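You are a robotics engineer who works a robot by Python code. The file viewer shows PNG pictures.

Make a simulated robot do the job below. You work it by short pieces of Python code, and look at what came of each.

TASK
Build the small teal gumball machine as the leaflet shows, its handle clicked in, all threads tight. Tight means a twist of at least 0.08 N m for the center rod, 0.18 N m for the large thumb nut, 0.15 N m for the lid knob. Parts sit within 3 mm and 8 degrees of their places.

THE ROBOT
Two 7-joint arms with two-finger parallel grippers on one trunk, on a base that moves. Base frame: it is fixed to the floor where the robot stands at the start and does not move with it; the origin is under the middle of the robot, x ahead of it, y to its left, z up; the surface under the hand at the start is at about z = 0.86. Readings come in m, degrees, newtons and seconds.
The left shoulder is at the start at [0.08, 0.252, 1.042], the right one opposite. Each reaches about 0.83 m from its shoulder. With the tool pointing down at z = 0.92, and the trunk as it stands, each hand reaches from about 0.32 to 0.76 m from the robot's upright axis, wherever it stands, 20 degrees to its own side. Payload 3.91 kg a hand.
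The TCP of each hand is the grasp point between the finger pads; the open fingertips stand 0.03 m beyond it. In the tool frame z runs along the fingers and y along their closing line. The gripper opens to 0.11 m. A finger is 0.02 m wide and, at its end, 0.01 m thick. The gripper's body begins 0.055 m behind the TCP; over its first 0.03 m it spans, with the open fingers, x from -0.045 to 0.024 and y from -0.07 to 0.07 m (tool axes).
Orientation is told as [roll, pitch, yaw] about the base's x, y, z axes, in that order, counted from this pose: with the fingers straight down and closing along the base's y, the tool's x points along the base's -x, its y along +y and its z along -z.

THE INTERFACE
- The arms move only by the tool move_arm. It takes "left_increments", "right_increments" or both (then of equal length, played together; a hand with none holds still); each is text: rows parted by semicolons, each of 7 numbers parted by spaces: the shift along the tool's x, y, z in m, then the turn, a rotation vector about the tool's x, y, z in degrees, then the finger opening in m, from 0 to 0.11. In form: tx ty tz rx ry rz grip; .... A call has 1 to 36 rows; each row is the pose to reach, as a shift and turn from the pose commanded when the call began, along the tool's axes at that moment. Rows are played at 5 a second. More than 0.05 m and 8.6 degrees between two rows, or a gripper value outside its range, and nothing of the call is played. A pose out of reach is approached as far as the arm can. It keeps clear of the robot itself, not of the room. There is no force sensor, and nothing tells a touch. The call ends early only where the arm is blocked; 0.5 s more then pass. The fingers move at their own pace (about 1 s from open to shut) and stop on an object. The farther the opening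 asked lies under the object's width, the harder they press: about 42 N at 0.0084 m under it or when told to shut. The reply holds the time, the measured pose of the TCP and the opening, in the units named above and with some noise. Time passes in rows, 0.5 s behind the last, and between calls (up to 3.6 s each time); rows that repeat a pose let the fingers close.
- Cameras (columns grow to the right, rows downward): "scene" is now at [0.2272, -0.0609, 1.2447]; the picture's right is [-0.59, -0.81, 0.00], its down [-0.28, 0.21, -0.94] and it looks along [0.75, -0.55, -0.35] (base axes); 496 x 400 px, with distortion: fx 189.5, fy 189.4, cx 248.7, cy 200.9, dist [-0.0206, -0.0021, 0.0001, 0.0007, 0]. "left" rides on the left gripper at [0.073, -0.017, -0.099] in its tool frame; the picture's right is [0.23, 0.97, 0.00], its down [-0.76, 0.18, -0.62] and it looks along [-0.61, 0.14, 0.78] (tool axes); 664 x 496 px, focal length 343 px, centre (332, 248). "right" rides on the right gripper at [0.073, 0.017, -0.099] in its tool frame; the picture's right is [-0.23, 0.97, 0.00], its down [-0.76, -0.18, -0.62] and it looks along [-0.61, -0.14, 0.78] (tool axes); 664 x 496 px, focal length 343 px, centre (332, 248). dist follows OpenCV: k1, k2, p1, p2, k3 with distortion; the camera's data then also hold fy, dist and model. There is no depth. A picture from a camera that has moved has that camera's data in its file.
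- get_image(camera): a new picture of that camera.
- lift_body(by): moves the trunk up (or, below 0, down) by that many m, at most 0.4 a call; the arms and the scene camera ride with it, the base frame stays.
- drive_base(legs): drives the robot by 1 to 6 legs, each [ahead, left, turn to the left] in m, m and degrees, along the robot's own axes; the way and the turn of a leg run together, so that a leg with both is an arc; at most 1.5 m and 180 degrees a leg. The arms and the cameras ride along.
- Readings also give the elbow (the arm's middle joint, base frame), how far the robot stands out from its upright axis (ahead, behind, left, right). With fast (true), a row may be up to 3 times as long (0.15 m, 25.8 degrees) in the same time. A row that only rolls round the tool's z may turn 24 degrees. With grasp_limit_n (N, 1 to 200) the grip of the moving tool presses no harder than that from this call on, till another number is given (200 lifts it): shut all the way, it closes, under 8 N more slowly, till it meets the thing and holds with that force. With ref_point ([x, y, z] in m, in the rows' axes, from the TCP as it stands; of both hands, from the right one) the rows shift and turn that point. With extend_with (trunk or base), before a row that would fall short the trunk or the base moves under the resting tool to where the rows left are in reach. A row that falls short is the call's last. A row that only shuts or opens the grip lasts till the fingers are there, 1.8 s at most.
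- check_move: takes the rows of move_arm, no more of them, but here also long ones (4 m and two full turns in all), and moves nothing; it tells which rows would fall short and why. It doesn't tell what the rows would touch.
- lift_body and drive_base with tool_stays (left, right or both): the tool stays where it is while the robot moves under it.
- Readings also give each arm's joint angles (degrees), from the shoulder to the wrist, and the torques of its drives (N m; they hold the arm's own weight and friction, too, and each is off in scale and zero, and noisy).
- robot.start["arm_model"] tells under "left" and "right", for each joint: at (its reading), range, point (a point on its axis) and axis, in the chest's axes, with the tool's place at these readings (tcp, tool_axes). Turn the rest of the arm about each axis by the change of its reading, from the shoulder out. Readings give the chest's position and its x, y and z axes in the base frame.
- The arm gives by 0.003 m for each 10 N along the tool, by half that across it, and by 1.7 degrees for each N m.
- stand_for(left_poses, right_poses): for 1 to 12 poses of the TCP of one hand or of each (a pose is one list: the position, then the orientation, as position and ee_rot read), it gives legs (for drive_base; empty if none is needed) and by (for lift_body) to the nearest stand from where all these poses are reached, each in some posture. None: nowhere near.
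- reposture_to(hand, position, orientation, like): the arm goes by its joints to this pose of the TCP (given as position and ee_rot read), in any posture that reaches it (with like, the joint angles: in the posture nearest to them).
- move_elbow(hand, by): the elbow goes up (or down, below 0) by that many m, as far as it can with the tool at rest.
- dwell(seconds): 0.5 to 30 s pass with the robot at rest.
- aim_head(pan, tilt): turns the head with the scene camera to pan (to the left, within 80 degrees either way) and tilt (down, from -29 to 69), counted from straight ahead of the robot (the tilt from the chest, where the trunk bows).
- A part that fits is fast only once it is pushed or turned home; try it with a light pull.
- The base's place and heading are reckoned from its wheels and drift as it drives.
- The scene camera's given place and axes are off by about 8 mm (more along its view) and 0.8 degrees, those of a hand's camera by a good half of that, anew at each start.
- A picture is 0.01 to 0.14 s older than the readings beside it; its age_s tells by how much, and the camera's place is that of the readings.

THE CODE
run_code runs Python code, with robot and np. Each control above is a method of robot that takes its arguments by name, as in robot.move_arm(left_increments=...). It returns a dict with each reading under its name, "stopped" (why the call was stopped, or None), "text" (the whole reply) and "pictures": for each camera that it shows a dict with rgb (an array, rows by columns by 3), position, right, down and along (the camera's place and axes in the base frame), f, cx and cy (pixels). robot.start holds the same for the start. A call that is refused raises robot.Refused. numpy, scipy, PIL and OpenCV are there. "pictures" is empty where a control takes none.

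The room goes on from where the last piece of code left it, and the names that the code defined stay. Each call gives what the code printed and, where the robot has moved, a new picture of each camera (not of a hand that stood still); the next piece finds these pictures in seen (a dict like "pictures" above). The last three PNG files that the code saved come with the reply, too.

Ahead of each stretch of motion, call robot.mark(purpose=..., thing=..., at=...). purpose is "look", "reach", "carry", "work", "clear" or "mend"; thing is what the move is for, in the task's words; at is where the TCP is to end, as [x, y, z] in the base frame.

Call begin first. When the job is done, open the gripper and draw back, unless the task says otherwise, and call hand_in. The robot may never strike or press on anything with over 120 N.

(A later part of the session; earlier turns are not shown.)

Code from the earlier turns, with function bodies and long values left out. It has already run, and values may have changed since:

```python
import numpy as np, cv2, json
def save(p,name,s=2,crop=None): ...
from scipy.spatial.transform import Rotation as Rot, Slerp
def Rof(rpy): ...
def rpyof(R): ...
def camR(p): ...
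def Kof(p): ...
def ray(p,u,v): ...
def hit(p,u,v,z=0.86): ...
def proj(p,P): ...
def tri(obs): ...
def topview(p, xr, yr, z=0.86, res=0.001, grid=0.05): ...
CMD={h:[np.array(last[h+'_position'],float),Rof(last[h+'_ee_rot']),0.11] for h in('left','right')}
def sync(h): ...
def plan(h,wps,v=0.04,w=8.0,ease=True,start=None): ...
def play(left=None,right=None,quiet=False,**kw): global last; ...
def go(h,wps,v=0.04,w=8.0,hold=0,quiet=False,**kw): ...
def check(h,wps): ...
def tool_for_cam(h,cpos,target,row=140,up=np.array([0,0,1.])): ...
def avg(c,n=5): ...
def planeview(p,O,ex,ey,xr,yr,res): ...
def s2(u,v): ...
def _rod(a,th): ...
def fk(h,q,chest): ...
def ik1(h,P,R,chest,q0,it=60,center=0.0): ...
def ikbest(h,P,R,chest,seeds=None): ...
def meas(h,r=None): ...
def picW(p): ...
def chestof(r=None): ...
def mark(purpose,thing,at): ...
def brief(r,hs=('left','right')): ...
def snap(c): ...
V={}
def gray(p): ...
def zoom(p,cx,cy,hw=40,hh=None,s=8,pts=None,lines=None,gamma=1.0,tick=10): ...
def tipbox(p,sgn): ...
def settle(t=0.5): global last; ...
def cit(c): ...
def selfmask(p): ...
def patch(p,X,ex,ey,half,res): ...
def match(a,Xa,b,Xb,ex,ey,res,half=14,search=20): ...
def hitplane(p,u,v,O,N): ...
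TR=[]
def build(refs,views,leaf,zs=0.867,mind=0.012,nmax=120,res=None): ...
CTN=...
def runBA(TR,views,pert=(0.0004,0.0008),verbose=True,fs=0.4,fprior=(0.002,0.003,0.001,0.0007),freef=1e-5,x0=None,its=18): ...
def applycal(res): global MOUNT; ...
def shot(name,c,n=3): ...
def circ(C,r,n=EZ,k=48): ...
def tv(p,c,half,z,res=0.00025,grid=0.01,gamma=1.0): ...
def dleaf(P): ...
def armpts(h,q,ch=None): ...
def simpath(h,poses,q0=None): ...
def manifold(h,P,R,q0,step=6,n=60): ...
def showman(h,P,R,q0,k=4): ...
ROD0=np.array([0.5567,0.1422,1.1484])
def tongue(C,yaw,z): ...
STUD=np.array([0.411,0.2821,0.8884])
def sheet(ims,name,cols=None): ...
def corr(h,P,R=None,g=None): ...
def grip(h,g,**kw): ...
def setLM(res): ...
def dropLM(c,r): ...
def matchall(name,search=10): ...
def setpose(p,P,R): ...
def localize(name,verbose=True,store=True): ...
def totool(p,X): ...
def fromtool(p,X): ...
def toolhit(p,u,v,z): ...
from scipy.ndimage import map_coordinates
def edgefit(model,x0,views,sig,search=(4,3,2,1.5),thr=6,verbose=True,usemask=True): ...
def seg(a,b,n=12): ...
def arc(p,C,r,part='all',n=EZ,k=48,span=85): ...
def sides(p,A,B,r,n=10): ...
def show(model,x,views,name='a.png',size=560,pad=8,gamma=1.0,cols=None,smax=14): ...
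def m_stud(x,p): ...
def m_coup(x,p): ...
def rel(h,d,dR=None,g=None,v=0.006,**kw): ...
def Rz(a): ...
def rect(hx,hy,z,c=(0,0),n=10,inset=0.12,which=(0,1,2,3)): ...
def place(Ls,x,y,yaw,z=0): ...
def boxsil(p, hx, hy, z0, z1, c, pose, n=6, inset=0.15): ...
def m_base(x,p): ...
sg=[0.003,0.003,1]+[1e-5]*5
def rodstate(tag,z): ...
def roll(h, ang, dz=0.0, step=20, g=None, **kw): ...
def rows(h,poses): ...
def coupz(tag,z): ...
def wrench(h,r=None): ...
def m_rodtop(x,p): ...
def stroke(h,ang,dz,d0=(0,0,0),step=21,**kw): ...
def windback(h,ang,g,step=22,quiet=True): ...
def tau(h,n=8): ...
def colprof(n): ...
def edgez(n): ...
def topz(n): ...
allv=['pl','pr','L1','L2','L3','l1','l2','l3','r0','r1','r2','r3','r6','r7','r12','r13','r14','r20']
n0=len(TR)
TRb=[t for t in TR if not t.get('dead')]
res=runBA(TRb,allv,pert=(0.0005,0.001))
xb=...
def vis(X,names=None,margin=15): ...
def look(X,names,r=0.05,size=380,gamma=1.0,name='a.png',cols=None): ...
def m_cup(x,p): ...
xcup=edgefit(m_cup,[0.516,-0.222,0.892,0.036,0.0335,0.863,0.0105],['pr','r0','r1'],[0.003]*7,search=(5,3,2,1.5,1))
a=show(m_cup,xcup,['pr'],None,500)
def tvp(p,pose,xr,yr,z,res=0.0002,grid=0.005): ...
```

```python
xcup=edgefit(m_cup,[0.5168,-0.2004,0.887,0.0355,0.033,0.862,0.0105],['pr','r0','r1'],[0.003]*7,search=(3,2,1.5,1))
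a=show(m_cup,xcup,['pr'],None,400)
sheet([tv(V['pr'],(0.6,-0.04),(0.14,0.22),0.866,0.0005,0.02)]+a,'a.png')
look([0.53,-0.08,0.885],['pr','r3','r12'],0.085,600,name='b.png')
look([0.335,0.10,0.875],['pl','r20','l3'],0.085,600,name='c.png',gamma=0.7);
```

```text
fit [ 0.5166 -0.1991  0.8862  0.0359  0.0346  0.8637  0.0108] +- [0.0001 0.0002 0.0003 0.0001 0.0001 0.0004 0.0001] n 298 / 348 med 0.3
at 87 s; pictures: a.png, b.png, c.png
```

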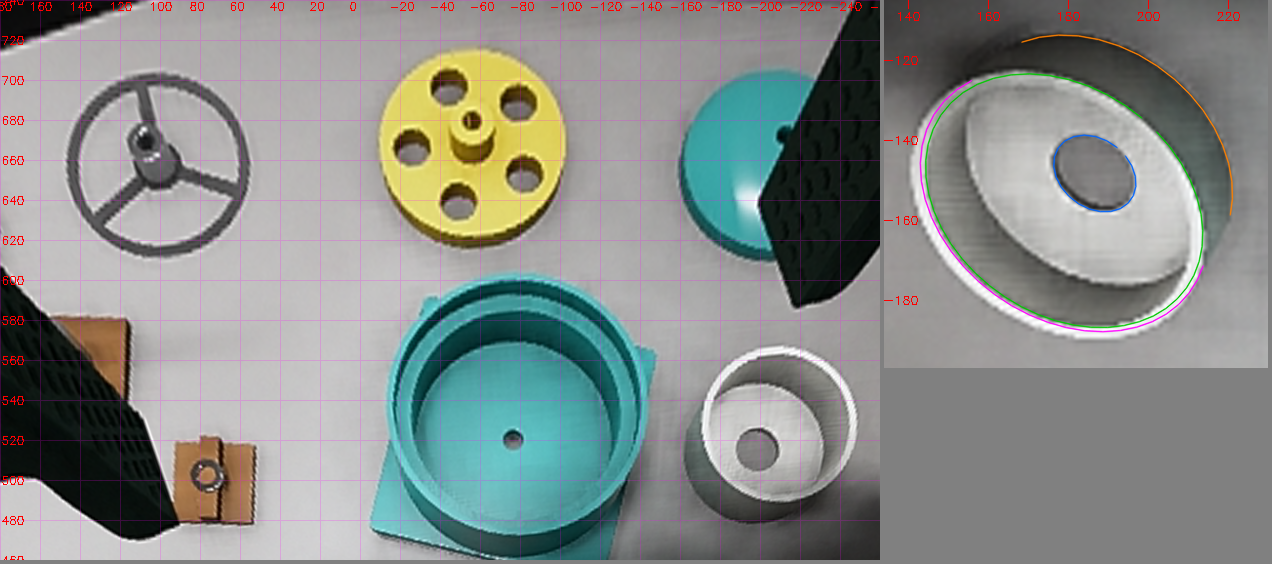

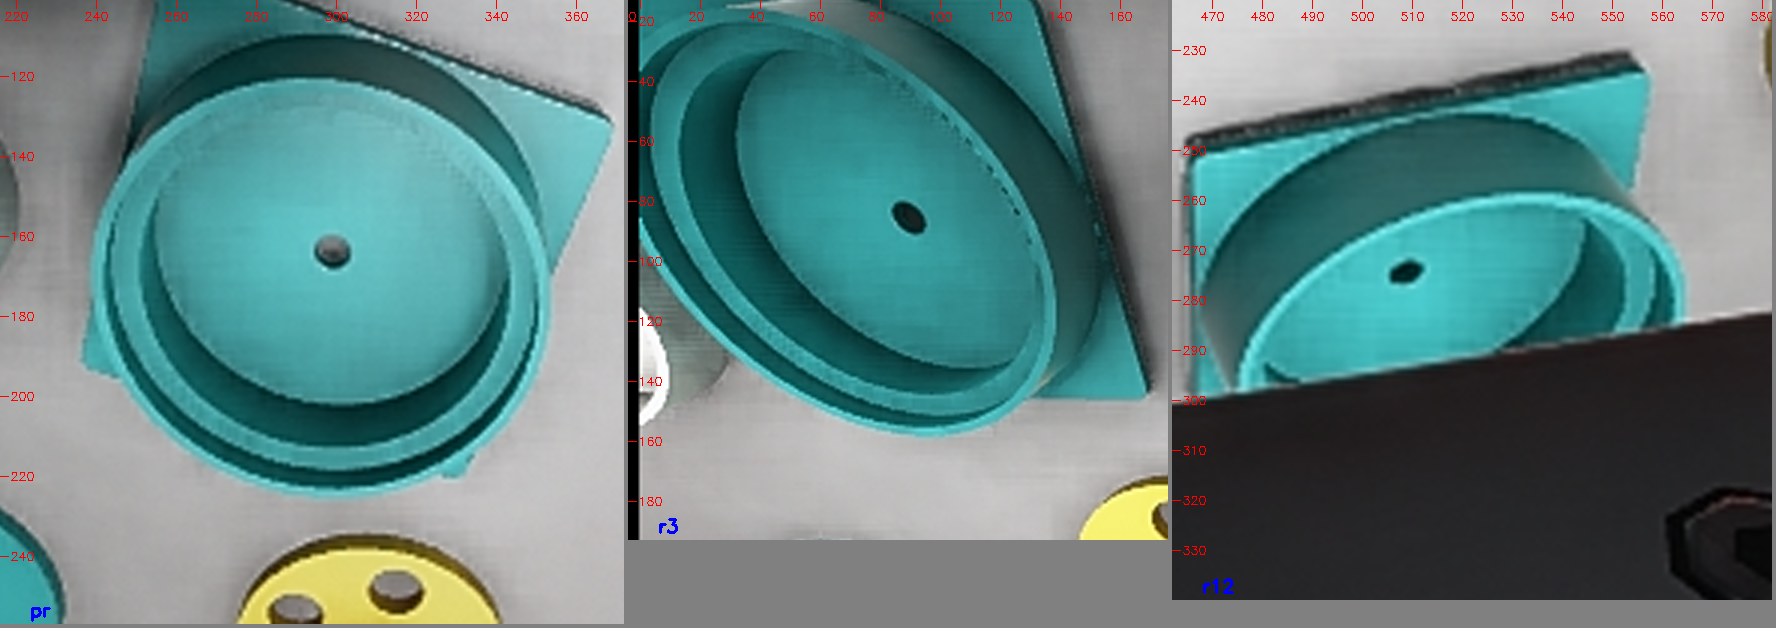

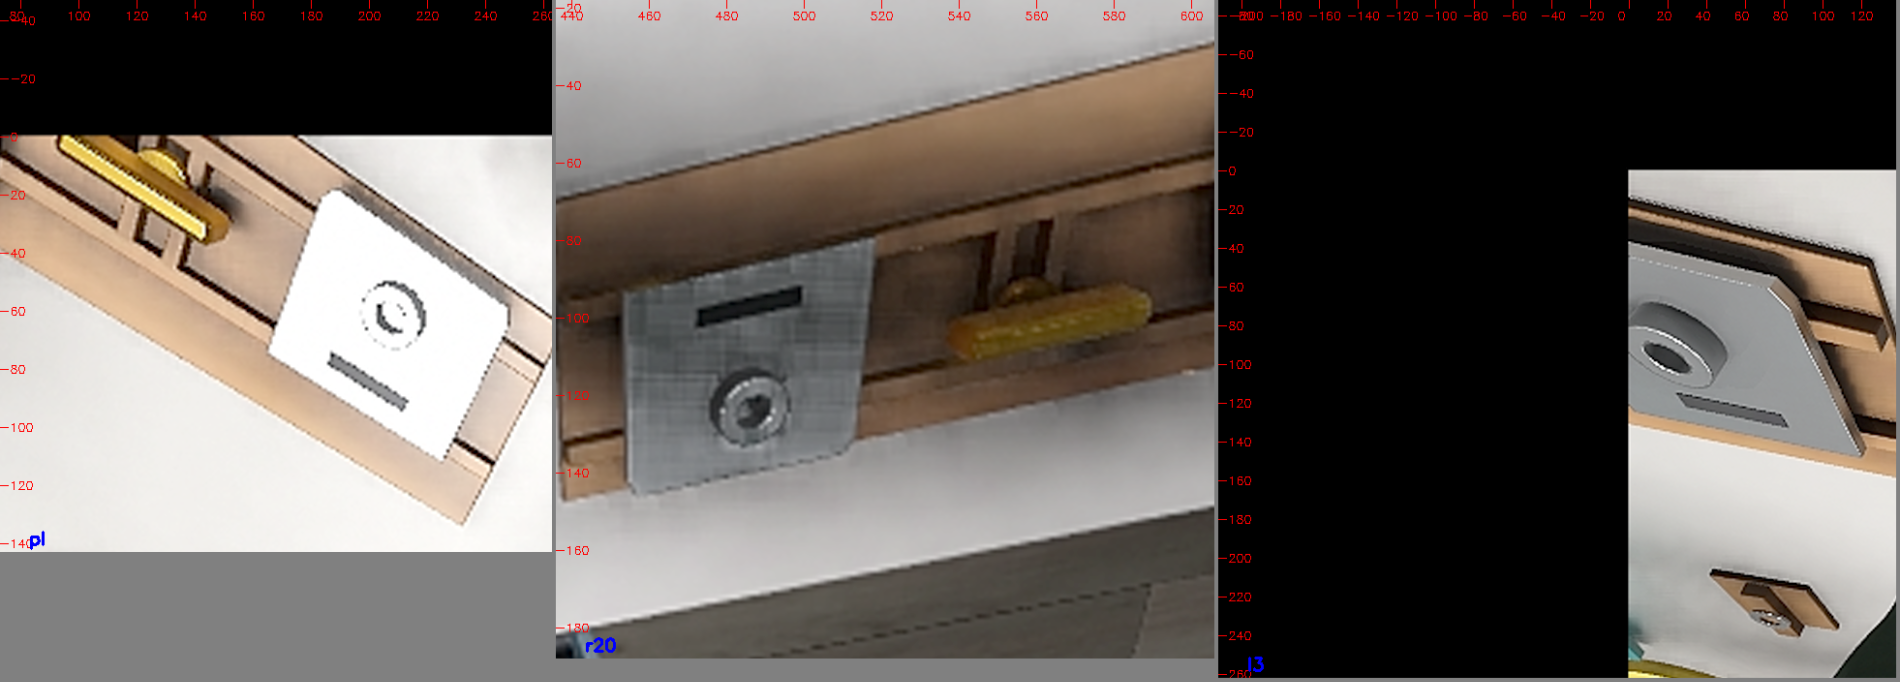

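```python
def plan(h,wps,v=0.04,w=7.8,ease=True,start=None,n=None):
    p,R,g=start or CMD[h];nodes=[(np.array(p,float),R,g)]
    for wp in wps:
        p=nodes[-1][0] if wp[0] is None else np.array(wp[0],float)
        R=nodes[-1][1] if wp[1] is None else (Rof(wp[1]) if np.ndim(wp[1])==1 else wp[1])
        nodes.append((p,R,nodes[-1][2] if wp[2] is None else wp[2]))
    L=[]
    for k,(a,b) in enumerate(zip(nodes[:-1],nodes[1:])):
        vv=wps[k][3] if len(wps[k])>3 else v;rv=Rot.from_matrix(a[1].T@b[1]).as_rotvec(degrees=True)
        L.append(max(np.linalg.norm(b[0]-a[0])/vv,np.linalg.norm(rv)/w,1e-3))
    S=np.r_[0,np.cumsum(L)];T=S[-1];N=int(np.ceil(T+1)) if(ease and T>2) else int(np.ceil(T));N=max(N,n or 0);sp=np.ones(N)
    if ease and T>2:sp[0]=sp[-1]=0.5
    out=[]
    for si in np.cumsum(sp)/sp.sum()*T:
        k=max(min(np.searchsorted(S,si-1e-9)-1,len(L)-1),0);f=np.clip((si-S[k])/L[k],0,1);a,b=nodes[k],nodes[k+1]
        out.append((a[0]+(b[0]-a[0])*f,a[1]@Rot.from_rotvec(Rot.from_matrix(a[1].T@b[1]).as_rotvec()*f).as_matrix(),a[2]+(b[2]-a[2])*f))
    return out
def checkp(h,poses):
    idx=np.unique(np.linspace(0,len(poses)-1,min(36,len(poses))).round().astype(int));r=robot.check_move(**{h+'_increments':rows(h,[poses[i] for i in idx])});print(h,len(poses),'rows:',r['text'][:420]);return r
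TIP=np.array([0.0095,0,0.029])
def tipat(X,rpy,A=TIP):
    R=Rof(rpy) if np.ndim(rpy)==1 else rpy;return np.array(X,float)-R@A,R
AX=np.array([0.4119,0.2818]);YB=-1.8
pc,Rc=tipat([0.5168,-0.2,0.870],(0,-43,12));print(pc)
p0,R0c,_=CMD['right']
pr_=[(p0,R0c,0.022)]+[(p0+[0,0,0.012*k],R0c@_rod([0,0,1],np.radians(-20*k)),0.022+0.003*k) for k in range(1,7)]
pr_+=plan('right',[((0.43,0.12,1.18),(0,-8,-35),0.06),((0.45,-0.12,1.04),(0,-33,3),0.09),(pc-0.075*Rc[:,2],Rc,0.09)],start=pr_[-1])
checkp('right',pr_+[(pc,Rc,0.09)])
for yw in(45,60,75,90):
    a=tipat([*AX,1.18],(0,-43,yw));b=tipat([*AX,0.885],(0,-43,yw));ps=plan('right',[(pc+[0,0,0.1],Rc,0),((0.42,0.05,1.2),(0,-43,yw-15),0),(*a,0),(*b,0)],start=(pc,Rc,0));print(yw,end=' ');checkp('right',pr_+[(pc,Rc,0.09)]+ps)
pl0,Rl0,_=CMD['left']
pl_=[(pl0,Rl0,0.085)]+plan('left',[(pl0-0.05*Rl0[:,2],None,0.085,0.02),((0.305,0.33,1.10),(0,-8,0),0.07),((0.33,0.42,1.21),(0,-5,5),0.05),((0.42,0.55,1.25),(0,-5,10),0.04)],start=(pl0,Rl0,0.085))
checkp('left',pl_);print([round(d,3) for q,e,el,d in simpath('left',pl_)])
```

```text
[ 0.5043 -0.2027  0.8977]
right 24 rows: every row is in reach
45 right 49 rows: every row is in reach
60 right 49 rows: every row is in reach
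75 right 49 rows: right hand would fall short: row 25, 26 (row 25: joint 7 at its end (1 is at the shoulder); short by 0.027 m and 5.0 degrees; another posture of the arm reaches the last pose; with extend_with the robot looks for a place from which the rows are in reach)
90 right 49 rows: right hand would fall short: row 22, 23, 24, 25, 26, 27, 28, 29, 30, 31, 32, 33, 34, 35 (row 22: joint 3, 7 at its end (1 is at the shoulder); short by 0.018 m and 3.0 degrees; another posture of the arm reaches the last pose; with extend_with the robot looks for a place from which the rows are in reach)
left 17 rows: every row is in reach
[np.float64(0.038), np.float64(0.042), np.float64(0.049), np.float64(0.056), np.float64(0.083), np.float64(0.112), np.float64(0.14), np.float64(0.146), np.float64(0.145), np.float64(0.143), np.float64(0.147), np.float64(0.158), np.float64(0.157), np.float64(0.153), np.float64(0.152), np.float64(0.153), np.float64(0.155)]
at 87 s; pictures: scene
```

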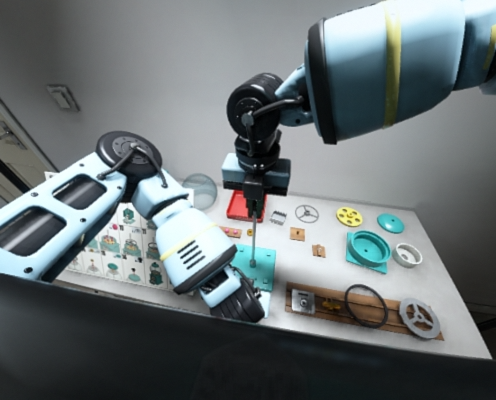

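```python
def boxpts(lo,hi,step=0.006):
    g=[np.linspace(a,b,max(2,int(np.ceil((b-a)/step))+1)) for a,b in zip(lo,hi)];P=np.stack(np.meshgrid(*g,indexing='ij'),-1).reshape(-1,3)
    return P[(np.isclose(P,lo)|np.isclose(P,hi)).any(1)]
def handpts(h,g):
    s=1 if h=='right' else -1;o={}
    f=np.vstack([boxpts((-0.01,g/2,0.005),(0.01,g/2+0.011,0.03),0.004),boxpts((-0.011,g/2,-0.055),(0.011,g/2+0.018,0.005),0.005)]);o['finger']=np.vstack([f,f*[1,-1,1]])
    o['body']=np.vstack([boxpts((-0.045,-0.062,-0.085),(0.024,0.062,-0.055)),boxpts((-0.015,-g/2-0.02,-0.07),(0.015,g/2+0.02,-0.05)),boxpts((-0.048,-0.064,-0.12),(0.03,0.064,-0.085))])
    t=np.linspace(0,2*np.pi,24,endpoint=False);o['wrist']=np.vstack([np.c_[r*np.cos(t),r*np.sin(t),np.full(24,z)] for z,r in[(-0.125,0.048),(-0.14,0.05),(-0.155,0.055),(-0.17,0.058),(-0.19,0.06),(-0.21,0.058),(-0.235,0.04)]])
    o['cam']=boxpts((-0.022,-0.022,-0.03),(0.022,0.022,0.003))@CTN[h][1].T+np.array([0.072,s*0.019,-0.096])
    return o
RODZ=1.1585
def drod(P): return np.sqrt(((P[:,:2]-AX)**2).sum(1)+np.maximum(P[:,2]-RODZ,0)**2)-0.004
def clear(h,poses,extra=None):
    best={}
    for i,(p,R,g) in enumerate(poses):
        for k,Q in handpts(h,max(g,0.004)).items():
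            P=Q@R.T+p;d={'rod':drod(P).min(),'leaf':dleaf(P).min(),'table':P[:,2].min()-0.86}
            for nm,fn in(extra or {}).items():d[nm]=fn(P).min()
            for nm,v in d.items():
                if v<best.get((nm,k),(9,))[0]:best[(nm,k)]=(round(float(v),4),i)
    print(h,'clearances',{'%s-%s'%k:v for k,v in best.items() if v[0]<0.035})
clear('right',pr_);clear('left',pl_)
mark("reach","cup",pc)
pl2=pl_[:5]+[pl_[4]]*3+pl_[5:]
play(left=pl2,right=pr_)
settle();shot('r21','right');localize('r21');shot('l21','left');localize('l21')
xcup=edgefit(m_cup,[0.5168,-0.2002,0.888,0.0365,0.034,0.863,0.0108],['r21','pr','r0','r1'],[0.003]*7,search=(3,2,1.5,1));show(m_cup,xcup,['r21'],size=600);
```

```text
right clearances {'rod-finger': (0.0046, 0), 'rod-body': (0.0252, 0)}
left clearances {'table-finger': (0.0034, 0)}
Traceback (most recent call last):
  File "code57", line 26, in <module>
    play(left=pl2,right=pr_)
    ~~~~^^^^^^^^^^^^^^^^^^^^
  File "code5", line 58, in play
    last=robot.move_arm(**a,**kw)
Refused: row 2 steps farther than a row can; nothing moved
at 87 s; pictures: scene
```

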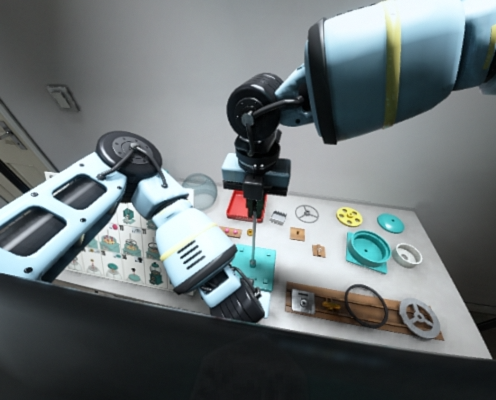

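```python
pr_=[(p0,R0c,0.024)]+plan('right',[(p0+[0,0,0.075],(0,0,-150),0.03),((0.43,0.12,1.2),(0,-5,-85),0.06),((0.45,-0.10,1.06),(0,-25,-20),0.09),(pc-0.075*Rc[:,2],Rc,0.09)],start=(p0,R0c,0.024))
checkp('right',pr_);clear('right',pr_)
pl2=pl_[:5]+[pl_[4]]*3+pl_[5:]
mark("reach","cup",pc)
play(left=pl2,right=pr_)
settle();shot('r21','right');localize('r21');shot('l21','left');localize('l21')
xcup=edgefit(m_cup,[0.5168,-0.2002,0.888,0.0365,0.034,0.863,0.0108],['r21','pr','r0','r1'],[0.003]*7,search=(3,2,1.5,1));show(m_cup,xcup,['r21'],size=600);
```

```text
right 28 rows: every row is in reach
right clearances {'rod-finger': (0.0056, 0), 'rod-body': (0.0252, 0)}
left W pos [0.4215 0.5503 1.2502] rot [-0.1 -4.8  9.9] grip 0.0396 | err mm [1.5 0.3 0.2] deg [-0.13  0.18 -0.11]
   q [131.6, 60.8, -94.8, 112.4, 109.2, -102.9, 63.0] tau [12.23, -4.82, 7.26, -2.09, -0.07, -0.01, 0.01] elbow [0.211 0.77  1.348]
right W pos [ 0.4548 -0.2126  0.9527] rot [ -0.2 -42.9  12.1] grip 0.09 | err mm [0.6 0.7 0.2] deg [-0.16  0.07 -0.04]
   q [105.3, 90.1, -125.1, 115.4, -131.9, 24.5, -141.8] tau [10.74, -2.99, 6.74, 3.2, -0.26, -0.56, 0.04] elbow [ 0.077 -0.344  1.237]
t 93.2 stopped None {"left joints allow a turn about the tool's z of": [230.0, -110.0], "right joints allow a turn about the tool's z of": [310.0, -30.0]} chest [0.03  0.241 1.253] base [0.1183, 0.2153, -20.3]
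r21 few landmarks 1
l21 n 48 in 31 med 0.37 true tcp [0.4209 0.5504 1.2493] -read mm [-0.7  0.2 -0.8] deg [ 0.05 -0.01 -0.04] sd [0.3 0.2 0.2]
fit [ 0.5165 -0.1989  0.888   0.0363  0.0346  0.8641  0.0108] +- [0.0001 0.0001 0.0001 0.0001 0.0001 0.0002 0.0001] n 339 / 464 med 0.32
at 94 s; pictures: scene, right, left, a.png
```

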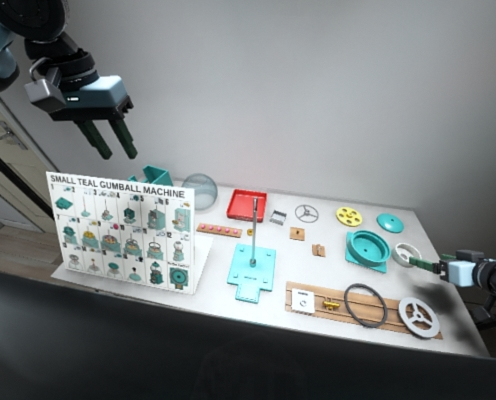

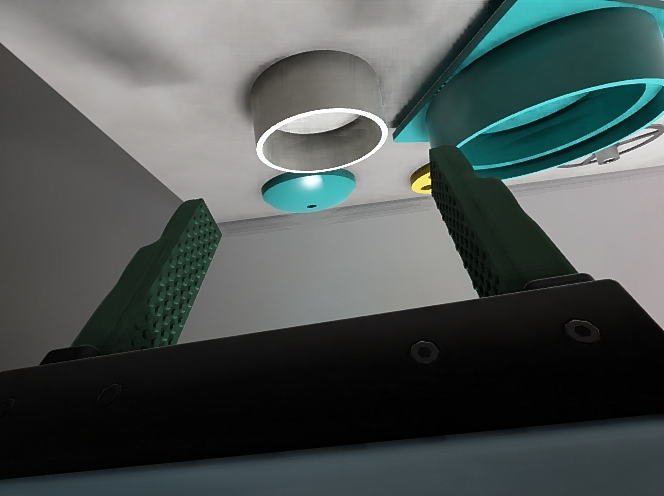

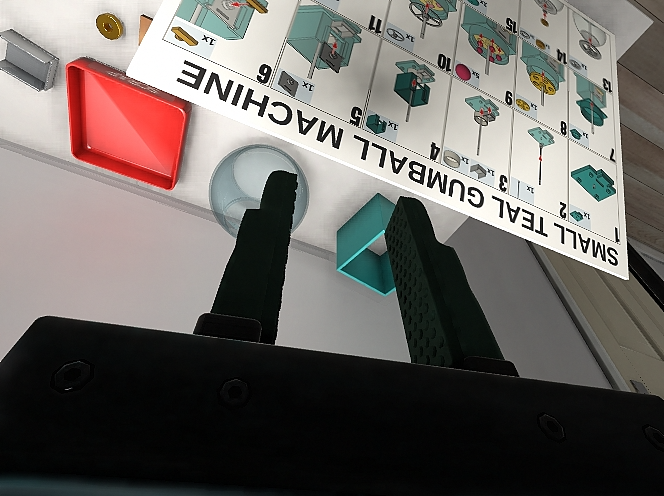

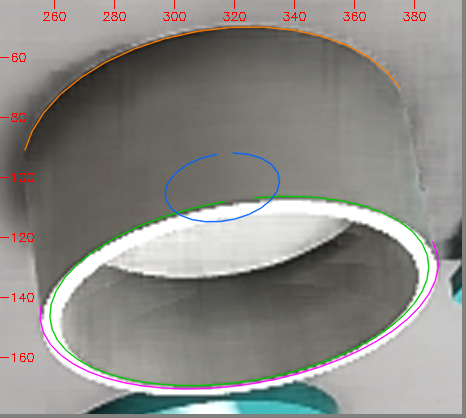

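```python
def edgefit(model,x0,views,sig,search=(4,3,2,1.5),thr=6,verbose=True,usemask=True):
    """model(x,p)->list of Nx3 polylines or (polyline,mode); mode 'r' bright line, 'v' dark line, +1/-1 brighter to the right/left of the run."""
    x0=np.array(x0,float);x=x0.copy();sig=np.array(sig,float);ps=[V[v] if isinstance(v,str) else v for v in views]
    for p in ps:
        if 'sm' not in p:p['sm']=cv2.GaussianBlur(p['rgb'].astype(np.float32),(0,0),0.6)
        if 'mask' not in p:p['mask']=selfmask(p) if p['cam']!='scene' else np.full(p['rgb'].shape[:2],255,np.uint8)
    def pr(x):return [[proj(p,L[0] if isinstance(L,tuple) else L) for L in model(x,p)] for p in ps]
    for S in search:
        cur=pr(x);T=[];N=[];OK=[]
        for p,Ls in zip(ps,cur):
            for L,ml in zip(Ls,model(x,p)):
                mode=ml[1] if isinstance(ml,tuple) else 0
                t=np.gradient(L,axis=0);t/=np.linalg.norm(t,axis=1)[:,None]+1e-9;n=np.c_[-t[:,1],t[:,0]];m=2 if mode not in('r','v') else 12;s=np.arange(-S-m*0.25,S+m*0.25+0.01,0.25)
                prof=0
                for a in(-0.7,0,0.7):
                    Q=L[:,None]+s[None,:,None]*n[:,None]+a*t[:,None]
                    prof=prof+np.stack([map_coordinates(p['sm'][...,c],[Q[...,1],Q[...,0]],order=1,mode='nearest') for c in range(3)],-1)/3
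                if mode in('r','v'):
                    b=cv2.GaussianBlur(prof.mean(2),(0,0),sigmaX=4,sigmaY=1e-3)*(1 if mode=='r' else -1);g=b[:,m:-m]-np.maximum(b[:,:-2*m],b[:,2*m:])
                else:
                    dd=prof[:,4:]-prof[:,:-4];g=np.linalg.norm(dd,axis=2)/np.sqrt(3)
                    if mode:g=g*(dd.mean(2)*mode>0)
                ss=s[m:-m];gw=g*np.exp(-0.5*(ss/(1.3*S))**2);k=gw.argmax(1);ar=np.arange(len(k))
                for _ in range(2):
                    kk=np.clip(k,1,len(ss)-2);k=np.where(g[ar,kk+1]>g[ar,k],kk+1,np.where(g[ar,kk-1]>g[ar,k],kk-1,k))
                kk=np.clip(k,1,len(ss)-2);den=g[ar,kk-1]-2*g[ar,kk]+g[ar,kk+1];off=ss[kk]+np.clip(0.5*(g[ar,kk-1]-g[ar,kk+1])/np.minimum(den,-1e-6),-1,1)*0.25
                H,W=p['mask'].shape;ins=(L[:,0]>2)&(L[:,0]<W-3)&(L[:,1]>2)&(L[:,1]<H-3);mk=p['mask'][np.clip(L[:,1],0,H-1).astype(int),np.clip(L[:,0],0,W-1).astype(int)]>0
                OK.append(ins&(mk|(not usemask))&(g[ar,kk]>thr)&(k==kk));T.append(L+off[:,None]*n);N.append(n)
        T=np.vstack(T);N=np.vstack(N);OK=np.concatenate(OK)
        def f(x):return np.r_[((np.vstack([L for Ls in pr(x) for L in Ls])-T)*N).sum(1)[OK]/0.6,(x-x0)/sig]
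        for it in range(4):
            r=f(x);J=np.array([(f(x+sig[j]*1e-3*np.eye(len(x))[j])-r)/1e-3 for j in range(len(x))]).T;e=r[:-len(x)]*0.6
            w=np.r_[1/(1+(e/max(0.5,S/3))**2),np.ones(len(x))];Hh=J.T@(J*w[:,None]);x=x-np.linalg.solve(Hh,J.T@(w*r))*sig
    if verbose:print('fit',x,'+-',np.sqrt(np.diag(np.linalg.inv(Hh)))*sig,'n',OK.sum(),'/',len(OK),'med',np.median(np.abs(e)).round(2))
    return x
def show(model,x,views,name='a.png',size=560,pad=8,gamma=1.0,cols=None,smax=14):
    ims=[]
    for v in views:
        p=V[v] if isinstance(v,str) else v;Ls=[proj(p,L[0] if isinstance(L,tuple) else L) for L in model(x,p)];A=np.vstack(Ls);A=A[A[:,0]>-5e3];H,W=p['rgb'].shape[:2];A=np.clip(A,0,[W,H]);lo,hi=A.min(0)-pad,A.max(0)+pad;c=(lo+hi)/2;hw,hh=np.ceil((hi-lo)/2).astype(int)
        s=int(np.clip(size/(2*max(hw,hh)),1,smax));ims.append(zoom(p,c[0],c[1],hw,hh,s,lines=Ls,gamma=gamma,tick=10 if s>4 else 20 if s>2 else 50))
    if name:sheet(ims,name,cols)
    return ims
# a finger mask from the calibrated geometry
def selfmask(p):
    m=np.full((496,664),255,np.uint8);t,R=MOUNT[p['cam']];g=p['grip']/2
    def fill(P):
        c=(P-t)@R;uv=c[:,:2]/c[:,2:]*343.4+[331.5,247.5];cv2.fillConvexPoly(m,cv2.convexHull(np.round(uv).astype(np.int32)),0)
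    for s in(-1,1):
        fill(boxpts((-0.0105,g-0.0002,0.0),(0.0105,g+0.0125,0.0297),1)*[1,s,1]);fill(boxpts((-0.0115,g-0.0002,-0.056),(0.0115,g+0.0185,0.008),1)*[1,s,1]);fill(boxpts((-0.015,g-0.001,-0.07),(0.015,g+0.02,-0.048),1)*[1,s,1])
    P=np.array([(0,369),(630,274),(664,300),(664,496),(0,496)],float)
    if p['cam']=='left':P[:,0]=663-P[:,0];P[:,1]+=[24,37,30,0,0]
    cv2.fillPoly(m,[P.astype(np.int32)],0);m[:2]=0;m[:,:2]=0;m[:,-2:]=0
    return m
for p in V.values():p.pop('mask',None)
def m_cup(x,p):
    c=np.array([x[0],x[1],0]);return [(arc(p,c+[0,0,x[2]],x[3]),'r'),arc(p,c+[0,0,0.8603],x[4],'near',span=65)]
xcup=edgefit(m_cup,[0.5168,-0.2002,0.888,0.035,0.0363],['r21','pr','r0','r1'],[0.003]*5,search=(3,2,1.5))
xc1=edgefit(m_cup,xcup,['r21'],[0.003,0.003,0.001,1e-5,1e-5],search=(3,2,1.5))
pc,Rc=tipat([xc1[0],xc1[1],0.870],(0,-43,12));e=meas('right')[0]-CMD['right'][0]
mark("reach","cup",pc);dropLM(xcup,0.055)
go('right',[(pc-e*0.7,Rc,0.086)],v=0.02);grip('right',0.0,grasp_limit_n=18);shot('r22','right')
sheet([np.where(selfmask(V[n])[...,None]>0,V[n]['rgb'],V[n]['rgb']//2+np.array([90,0,0],np.uint8)) for n in('r22','l21')],'a.png')
```

```text
fit [ 0.5169 -0.1993  0.8898  0.0344  0.0365] +- [0.0001 0.0001 0.0001 0.0001 0.0001] n 236 / 256 med 0.28
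fit [ 0.5166 -0.1989  0.8897  0.0344  0.0365] +- [0.0001 0.0001 0.0001 0.     0.    ] n 64 / 64 med 0.24
right W pos [ 0.5035 -0.1993  0.8974] rot [ -0.3 -42.7  12.2] grip 0.0865 | err mm [-0.1  3.1 -0. ] deg [-0.28  0.25 -0.  ]
   q [91.2, 76.5, -118.6, 102.9, -146.6, 18.4, -122.9] tau [15.57, 3.14, 6.85, 3.37, -0.24, -0.29, -0.01] elbow [ 0.151 -0.329  1.219]
t 95.3 stopped None {"right joints allow a turn about the tool's z of": [360.0, -70.0]} chest [0.031 0.242 1.254] base [0.1183, 0.2153, -20.3]
right W pos [ 0.5038 -0.1993  0.8977] rot [  0.5 -42.9  11.6] grip 0.0694 | err mm [0.2 3.1 0.3] deg [ 0.34  0.17 -0.06]
   q [91.5, 76.5, -118.9, 102.8, -145.8, 17.8, -123.4] tau [15.68, 2.76, 6.83, 3.0, -0.11, -0.53, -0.02] elbow [ 0.151 -0.329  1.219]
t 96.4 stopped None {"right joints allow a turn about the tool's z of": [360.0, -70.0]} chest [0.031 0.242 1.254] base [0.1183, 0.2153, -20.3]
at 96 s; pictures: scene, right, a.png
```

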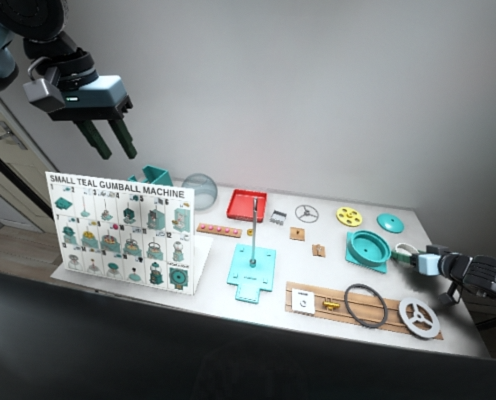

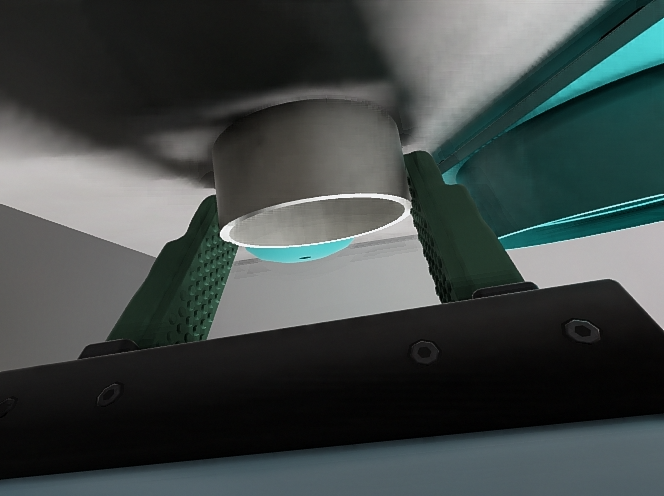

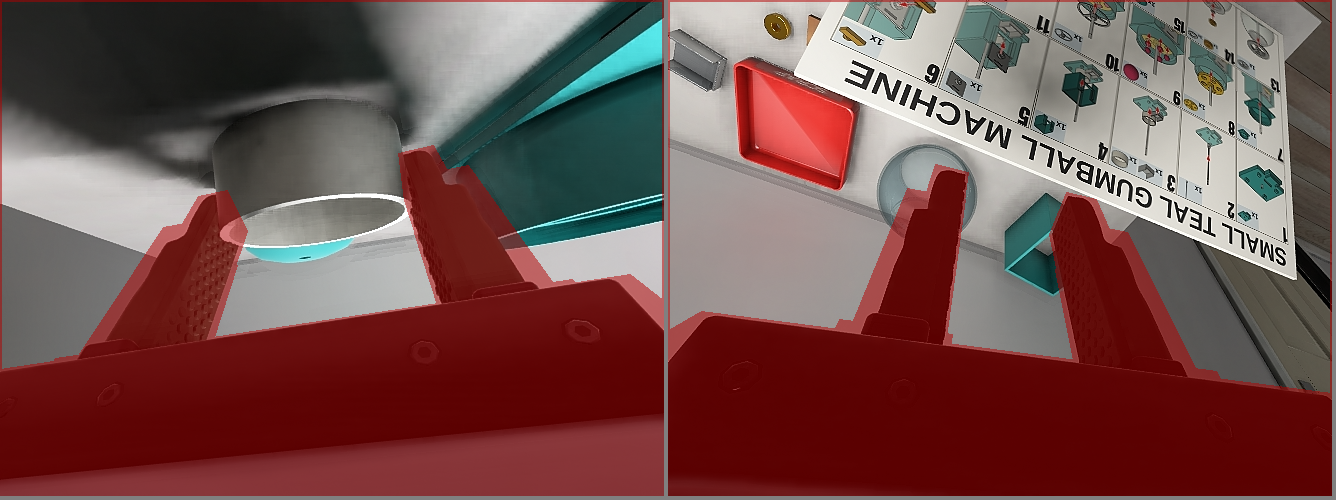

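```python
def nax(x): n=np.array([x[3],x[4],1.]);return n/np.linalg.norm(n)
def m_cupH(x,p):
    c=np.array(x[:3]);n=nax(x);return [(arc(p,c+0.0297*n,x[5],n=n),'r'),arc(p,c+0.0003*n,x[6],'near',n=n,span=70)]+sides(p,c+0.003*n,c+0.012*n,x[6],6)
xh=edgefit(m_cupH,[0.5166,-0.1975,0.86,0,0,0.0344,0.0362],['r22'],[0.003,0.003,0.002,0.02,0.02,0.0003,0.0003],search=(6,4,2,1.5),usemask=False)
HOLD=dict(c=totool(V['r22'],xh[:3])[0],n=V['r22']['tool'][1].T@nax(xh));print(HOLD)
Rp=Rof((0,-43,55));a=tipat([*AX,1.176],Rp,HOLD['c'])
ps=plan('right',[(CMD['right'][0]+[0,0,0.07],None,None,0.025),((0.42,0.02,1.17),(0,-43,38),None),(a[0]+[-0.02,-0.06,0.01],(0,-43,51),None),(a[0]-[0.001,0.0015,0],Rp,None,0.025)]);checkp('right',ps);clear('right',ps)
mark("carry","cup",tipat([*AX,0.876],Rp,HOLD['c'])[0]);play(right=ps);settle();shot('r23','right');localize('r23')
def inhand(model,n,x_rest,sig,**kw):
    p=V[n];P,R=p.get('ttool',p['tool']);c=P+R@HOLD['c'];ax=R@HOLD['n']
    x=edgefit(model,[*c,ax[0]/ax[2],ax[1]/ax[2],*x_rest],[n],sig,usemask=False,**kw);HOLD['c']=R.T@(x[:3]-P);HOLD['n']=R.T@nax(x);return x
xh=inhand(m_cupH,'r23',xh[5:],[0.002]*3+[0.02]*2+[0.0002]*2,search=(4,2,1.5));print(HOLD)
def m_rod(x,p,z0=0.96,z1=1.12): return sides(p,[x[0],x[1],z0],[x[0],x[1],z1],0.004,20)
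show(lambda x,p:m_cupH(x,p)+sides(p,[*AX,1.10],[*AX,RODZ],0.004)+[circ([*AX,RODZ],0.004)],xh,['r23'],size=700);
```

```text
fit [ 0.5164 -0.1962  0.861  -0.0078 -0.0152  0.0339  0.0359] +- [0.0005 0.0001 0.0001 0.0022 0.0022 0.0001 0.0002] n 68 / 77 med 0.29
{'c': array([0.0155, 0.0002, 0.0357]), 'n': array([-0.6728, -0.0069, -0.7398])}
right 20 rows: every row is in reach
right clearances {'rod-finger': (0.0215, 19), 'table-finger': (0.0206, 0)}
right W pos [0.4056 0.27   1.2122] rot [ -0.  -43.   54.9] grip 0.0689 | err mm [ 2.   0.5 -0.5] deg [-0.  -0.  -0.1]
   q [124.7, 28.4, -94.6, 125.8, -101.5, 53.2, -126.6] tau [19.8, 0.46, 7.02, -0.53, -0.5, -0.63, 0.06] elbow [ 0.331 -0.146  1.376]
t 100.9 stopped None {"right joints allow a turn about the tool's z of": [320.0, -50.0]} chest [0.032 0.242 1.253] base [0.1183, 0.2153, -20.3]
r23 n 25 in 25 med 0.22 true tcp [0.4043 0.2709 1.2129] -read mm [-1.3  1.   0.8] deg [ 0.04 -0.01  0.01] sd [0.4 0.5 0.4]
fit [ 0.4119  0.2817  1.176  -0.0096 -0.0085  0.0339  0.0358] +- [0.0005 0.0005 0.0004 0.0136 0.0169 0.0002 0.0002] n 16 / 77 med 0.31
{'c': array([0.0154, 0.    , 0.036 ]), 'n': array([-0.672 ,  0.0033, -0.7405])}
at 101 s; pictures: scene, right, a.png
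```

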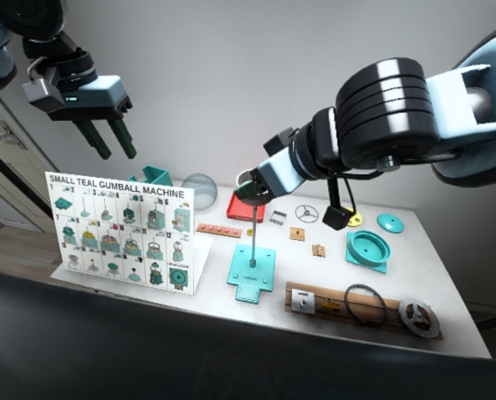

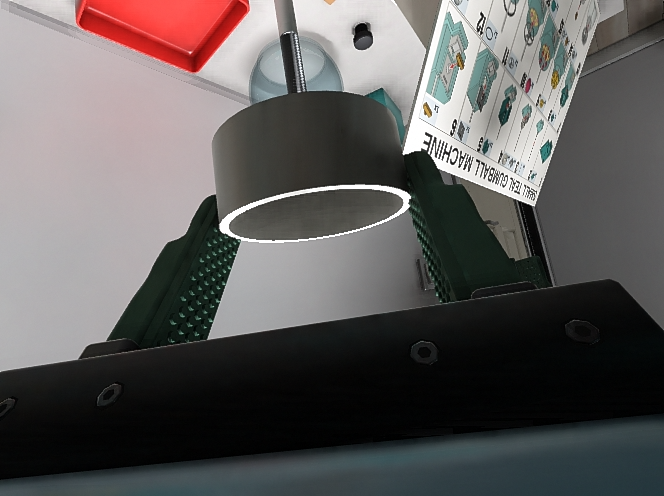

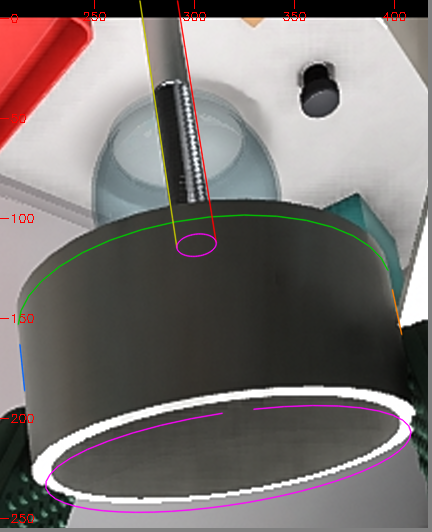

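```python
xh=inhand(m_cupH,'r23',[0.034,0.036],[0.003]*3+[0.04]*2+[0.0002]*2,search=(12,8,4,2,1.5));print(HOLD)
show(lambda x,p:m_cupH(x,p)+sides(p,[*AX,1.10],[*AX,RODZ],0.004)+[circ([*AX,RODZ],0.004)],xh,['r23'],size=700);
```

```text
fit [ 0.4114  0.2813  1.1737 -0.0041 -0.01    0.0339  0.0357] +- [0.0003 0.0003 0.0001 0.0019 0.0019 0.0001 0.0001] n 72 / 77 med 0.21
{'c': array([0.0175, 0.0001, 0.0372]), 'n': array([-0.6734, -0.0021, -0.7392])}
at 101 s; pictures: a.png
```

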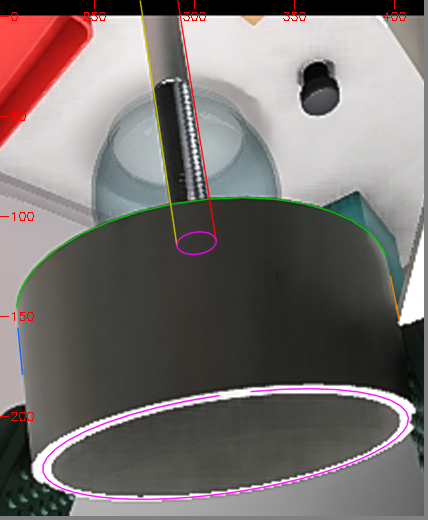

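```python
ps=plan('right',[(CMD['right'][0]+[0.0003,0.0003,-0.03],None,None,0.012),(CMD['right'][0]+[0.0003,0.0003,0.905-1.1737],None,None,0.03)]);clear('right',ps)
play(right=ps,grasp_limit_n=26);shot('r24','right');localize('r24')
xh=inhand(m_cupH,'r24',[0.034,0.036],[0.003]*3+[0.04]*2+[0.0002]*2,search=(10,6,4,2,1.5));print(HOLD)
def m_cp(x,p): return sides(p,[x[0],x[1],0.878],[x[0],x[1],0.894],0.0099)+[arc(p,[x[0],x[1],0.875],0.0099,'near',span=70)]
xk=edgefit(m_cp,AX,['r24'],[0.002,0.002],search=(5,3,1.5));print('cup-coupling mm',(xh[:2]-xk)*1e3)
show(lambda x,p:m_cupH(x,p)+m_cp(xk,p),xh,['r24'],size=700);
```

```text
right clearances {'rod-finger': (-0.0023, 3), 'rod-body': (0.0152, 11)}
right W pos [0.4055 0.2716 0.9455] rot [  0.  -42.9  55. ] grip 0.0686 | err mm [1.6 1.7 1.5] deg [-0.08  0.06 -0.  ]
   q [91.4, 24.4, -112.7, 120.8, -153.1, 47.8, -111.5] tau [22.38, -0.45, 6.76, 4.79, -0.34, -0.23, 0.0] elbow [ 0.358 -0.125  1.188]
t 104.2 stopped None {"right joints allow a turn about the tool's z of": [360.0, -90.0]} chest [0.031 0.242 1.253] base [0.1183, 0.2153, -20.3]
r24 n 13 in 4 med 1.41 true tcp [0.4053 0.2715 0.9453] -read mm [-0.2 -0.  -0.2] deg [-0.01 -0.01 -0.02] sd [0.4 0.4 0.4]
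fit [ 0.4125  0.2819  0.9061 -0.0064 -0.0111  0.0338  0.0357] +- [0.0003 0.0003 0.0001 0.0019 0.002  0.0001 0.0001] n 75 / 77 med 0.26
{'c': array([0.0174, 0.    , 0.0373]), 'n': array([-0.6713, -0.0013, -0.7412])}
fit [0.4131 0.2818] +- [0.0001 0.0002] n 14 / 38 med 0.31
cup-coupling mm [-0.5979  0.124 ]
at 104 s; pictures: scene, right, a.png
```

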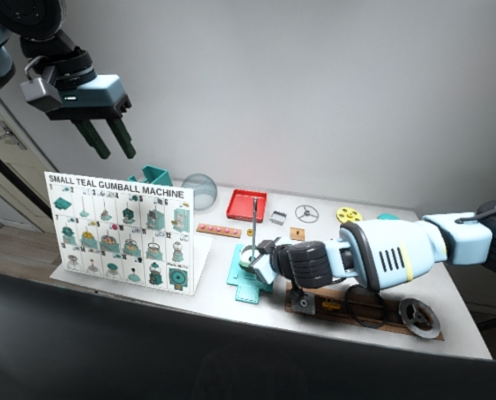

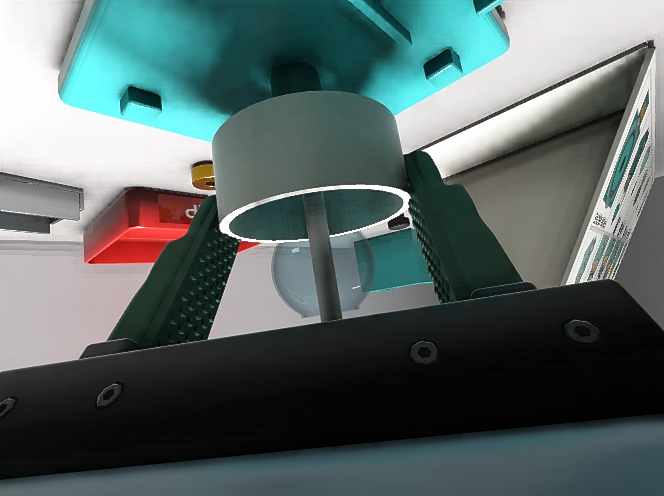

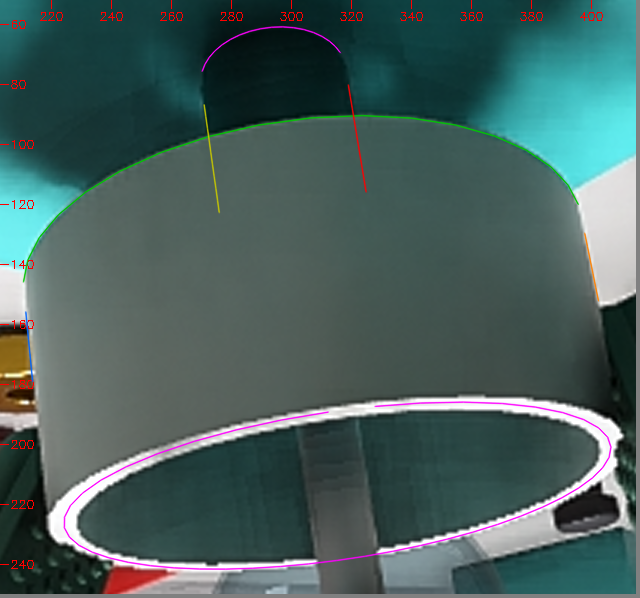

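```python
rel('right',[0.0001,-0.0001,-0.0303],v=0.007);shot('r25','right')
xh=inhand(m_cupH,'r25',[0.034,0.036],[0.003]*3+[0.04]*2+[0.0002]*2,search=(8,6,4,2,1.5));print(HOLD)
```

```text
right W pos [0.4042 0.2722 0.9173] rot [  0.  -43.7  54.9] grip 0.0686 | err mm [0.2 2.5 3.6] deg [ 0.57 -0.4  -0.1 ]
   q [87.1, 24.3, -113.4, 118.0, -158.2, 46.3, -111.2] tau [18.24, 0.12, 4.77, 4.17, 0.1, 0.06, -0.07] elbow [ 0.354 -0.122  1.167]
t 105.8 stopped None {"right joints allow a turn about the tool's z of": [360.0, -80.0]} chest [0.031 0.242 1.253] base [0.1183, 0.2153, -20.3]
fit [0.41   0.2808 0.8793 0.052  0.0661 0.0337 0.0357] +- [0.0002 0.0002 0.0001 0.0019 0.0019 0.0001 0.0001] n 69 / 77 med 0.27
{'c': array([0.0188, 0.0002, 0.0346]), 'n': array([-0.7489, -0.0045, -0.6626])}
at 106 s; pictures: scene, right
```

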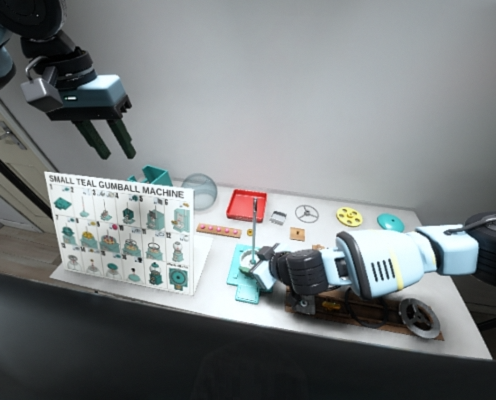

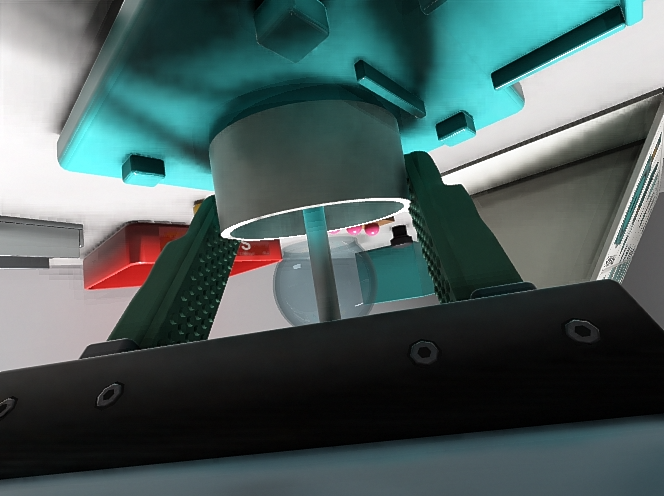

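```python
p,R,g=CMD['right'];mark("clear","cup",p-0.07*R[:,2])
play(right=[(p+[0,0,0.001],R,0.082)]+plan('right',[(p-0.07*R[:,2],R,0.085)],v=0.025,start=(p+[0,0,0.001],R,0.082)))
shot('r26','right');localize('r26')
xq=edgefit(m_cupH,[*AX,0.875,0,0,0.034,0.036],['r26'],[0.003]*3+[0.04]*2+[0.0002]*2,search=(8,5,3,1.5));xb1=edgefit(m_base,xb,['r26'],sg,search=(4,2,1.5))
show(lambda x,p:m_cupH(x,p)+m_base(xb1,p),xq,['r26'],size=900);
```

```text
right W pos [0.3779 0.2303 0.9659] rot [ -0.2 -43.   55.1] grip 0.0847 | err mm [ 1.3 -0.3  1. ] deg [-0.08 -0.12 -0.04]
   q [92.9, 32.6, -113.2, 131.3, -154.6, 50.7, -111.7] tau [20.54, 0.13, 5.98, 4.68, -0.38, -0.38, -0.04] elbow [ 0.341 -0.167  1.2  ]
t 107.4 stopped None {"right joints allow a turn about the tool's z of": [310.0, -80.0]} chest [0.031 0.242 1.252] base [0.1183, 0.2153, -20.3]
r26 n 38 in 22 med 0.89 true tcp [0.3767 0.2301 0.9659] -read mm [-1.2 -0.3 -0. ] deg [-0.05 -0.01 -0.05] sd [0.4 0.2 0.4]
fit [ 0.4096  0.2798  0.8778  0.0034 -0.0041  0.0342  0.0357] +- [0.0004 0.0004 0.0003 0.0032 0.0034 0.0001 0.0002] n 73 / 77 med 0.27
fit [ 0.4131  0.281  -1.5987  0.0433  0.0048  0.8742  0.8828  0.0657] +- [0.0001 0.0001 0.1189 0.     0.     0.     0.     0.    ] n 57 / 160 med 0.34
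at 107 s; pictures: scene, right, a.png
```

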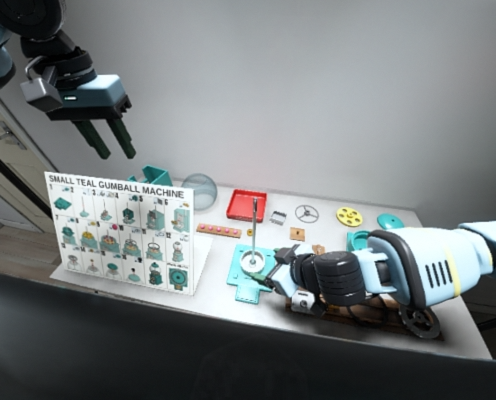

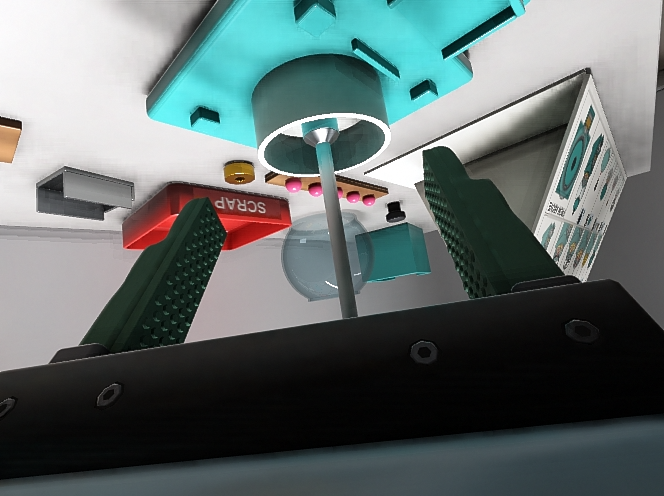

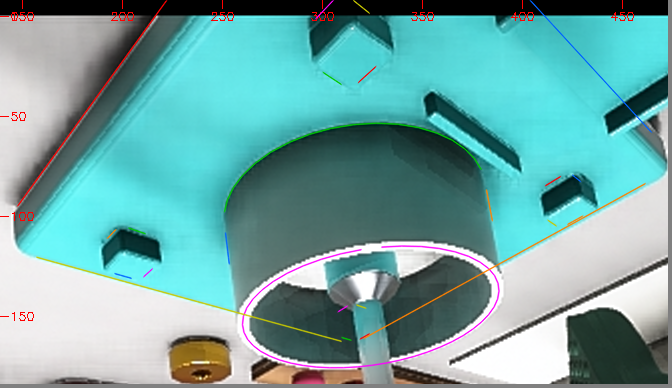

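```python
dropLM(AX,0.04)
sheet([zoom(V['l0'],440,52,75,55,5,gamma=0.7),zoom(V['l1'],562,245,65,55,5,gamma=0.7),zoom(V['l21'],370,245,45,55,5,gamma=0.7),zoom(V['r26'],392,250,50,35,5,gamma=0.7)],'a.png',2)
print(vis([0.66,0.78,0.93]))
```

```text
[(np.float64(0.43), 'l0', 42), (np.float64(0.52), 'L2', 68), (np.float64(0.56), 'L3', 78), (np.float64(0.59), 'L1', 70), (np.float64(0.59), 'l1', 51), (np.float64(0.68), 'r24', 86), (np.float64(0.68), 'r25', 89), (np.float64(0.73), 'r26', 85), (np.float64(0.74), 'r23', 65)]
at 107 s; pictures: a.png
```

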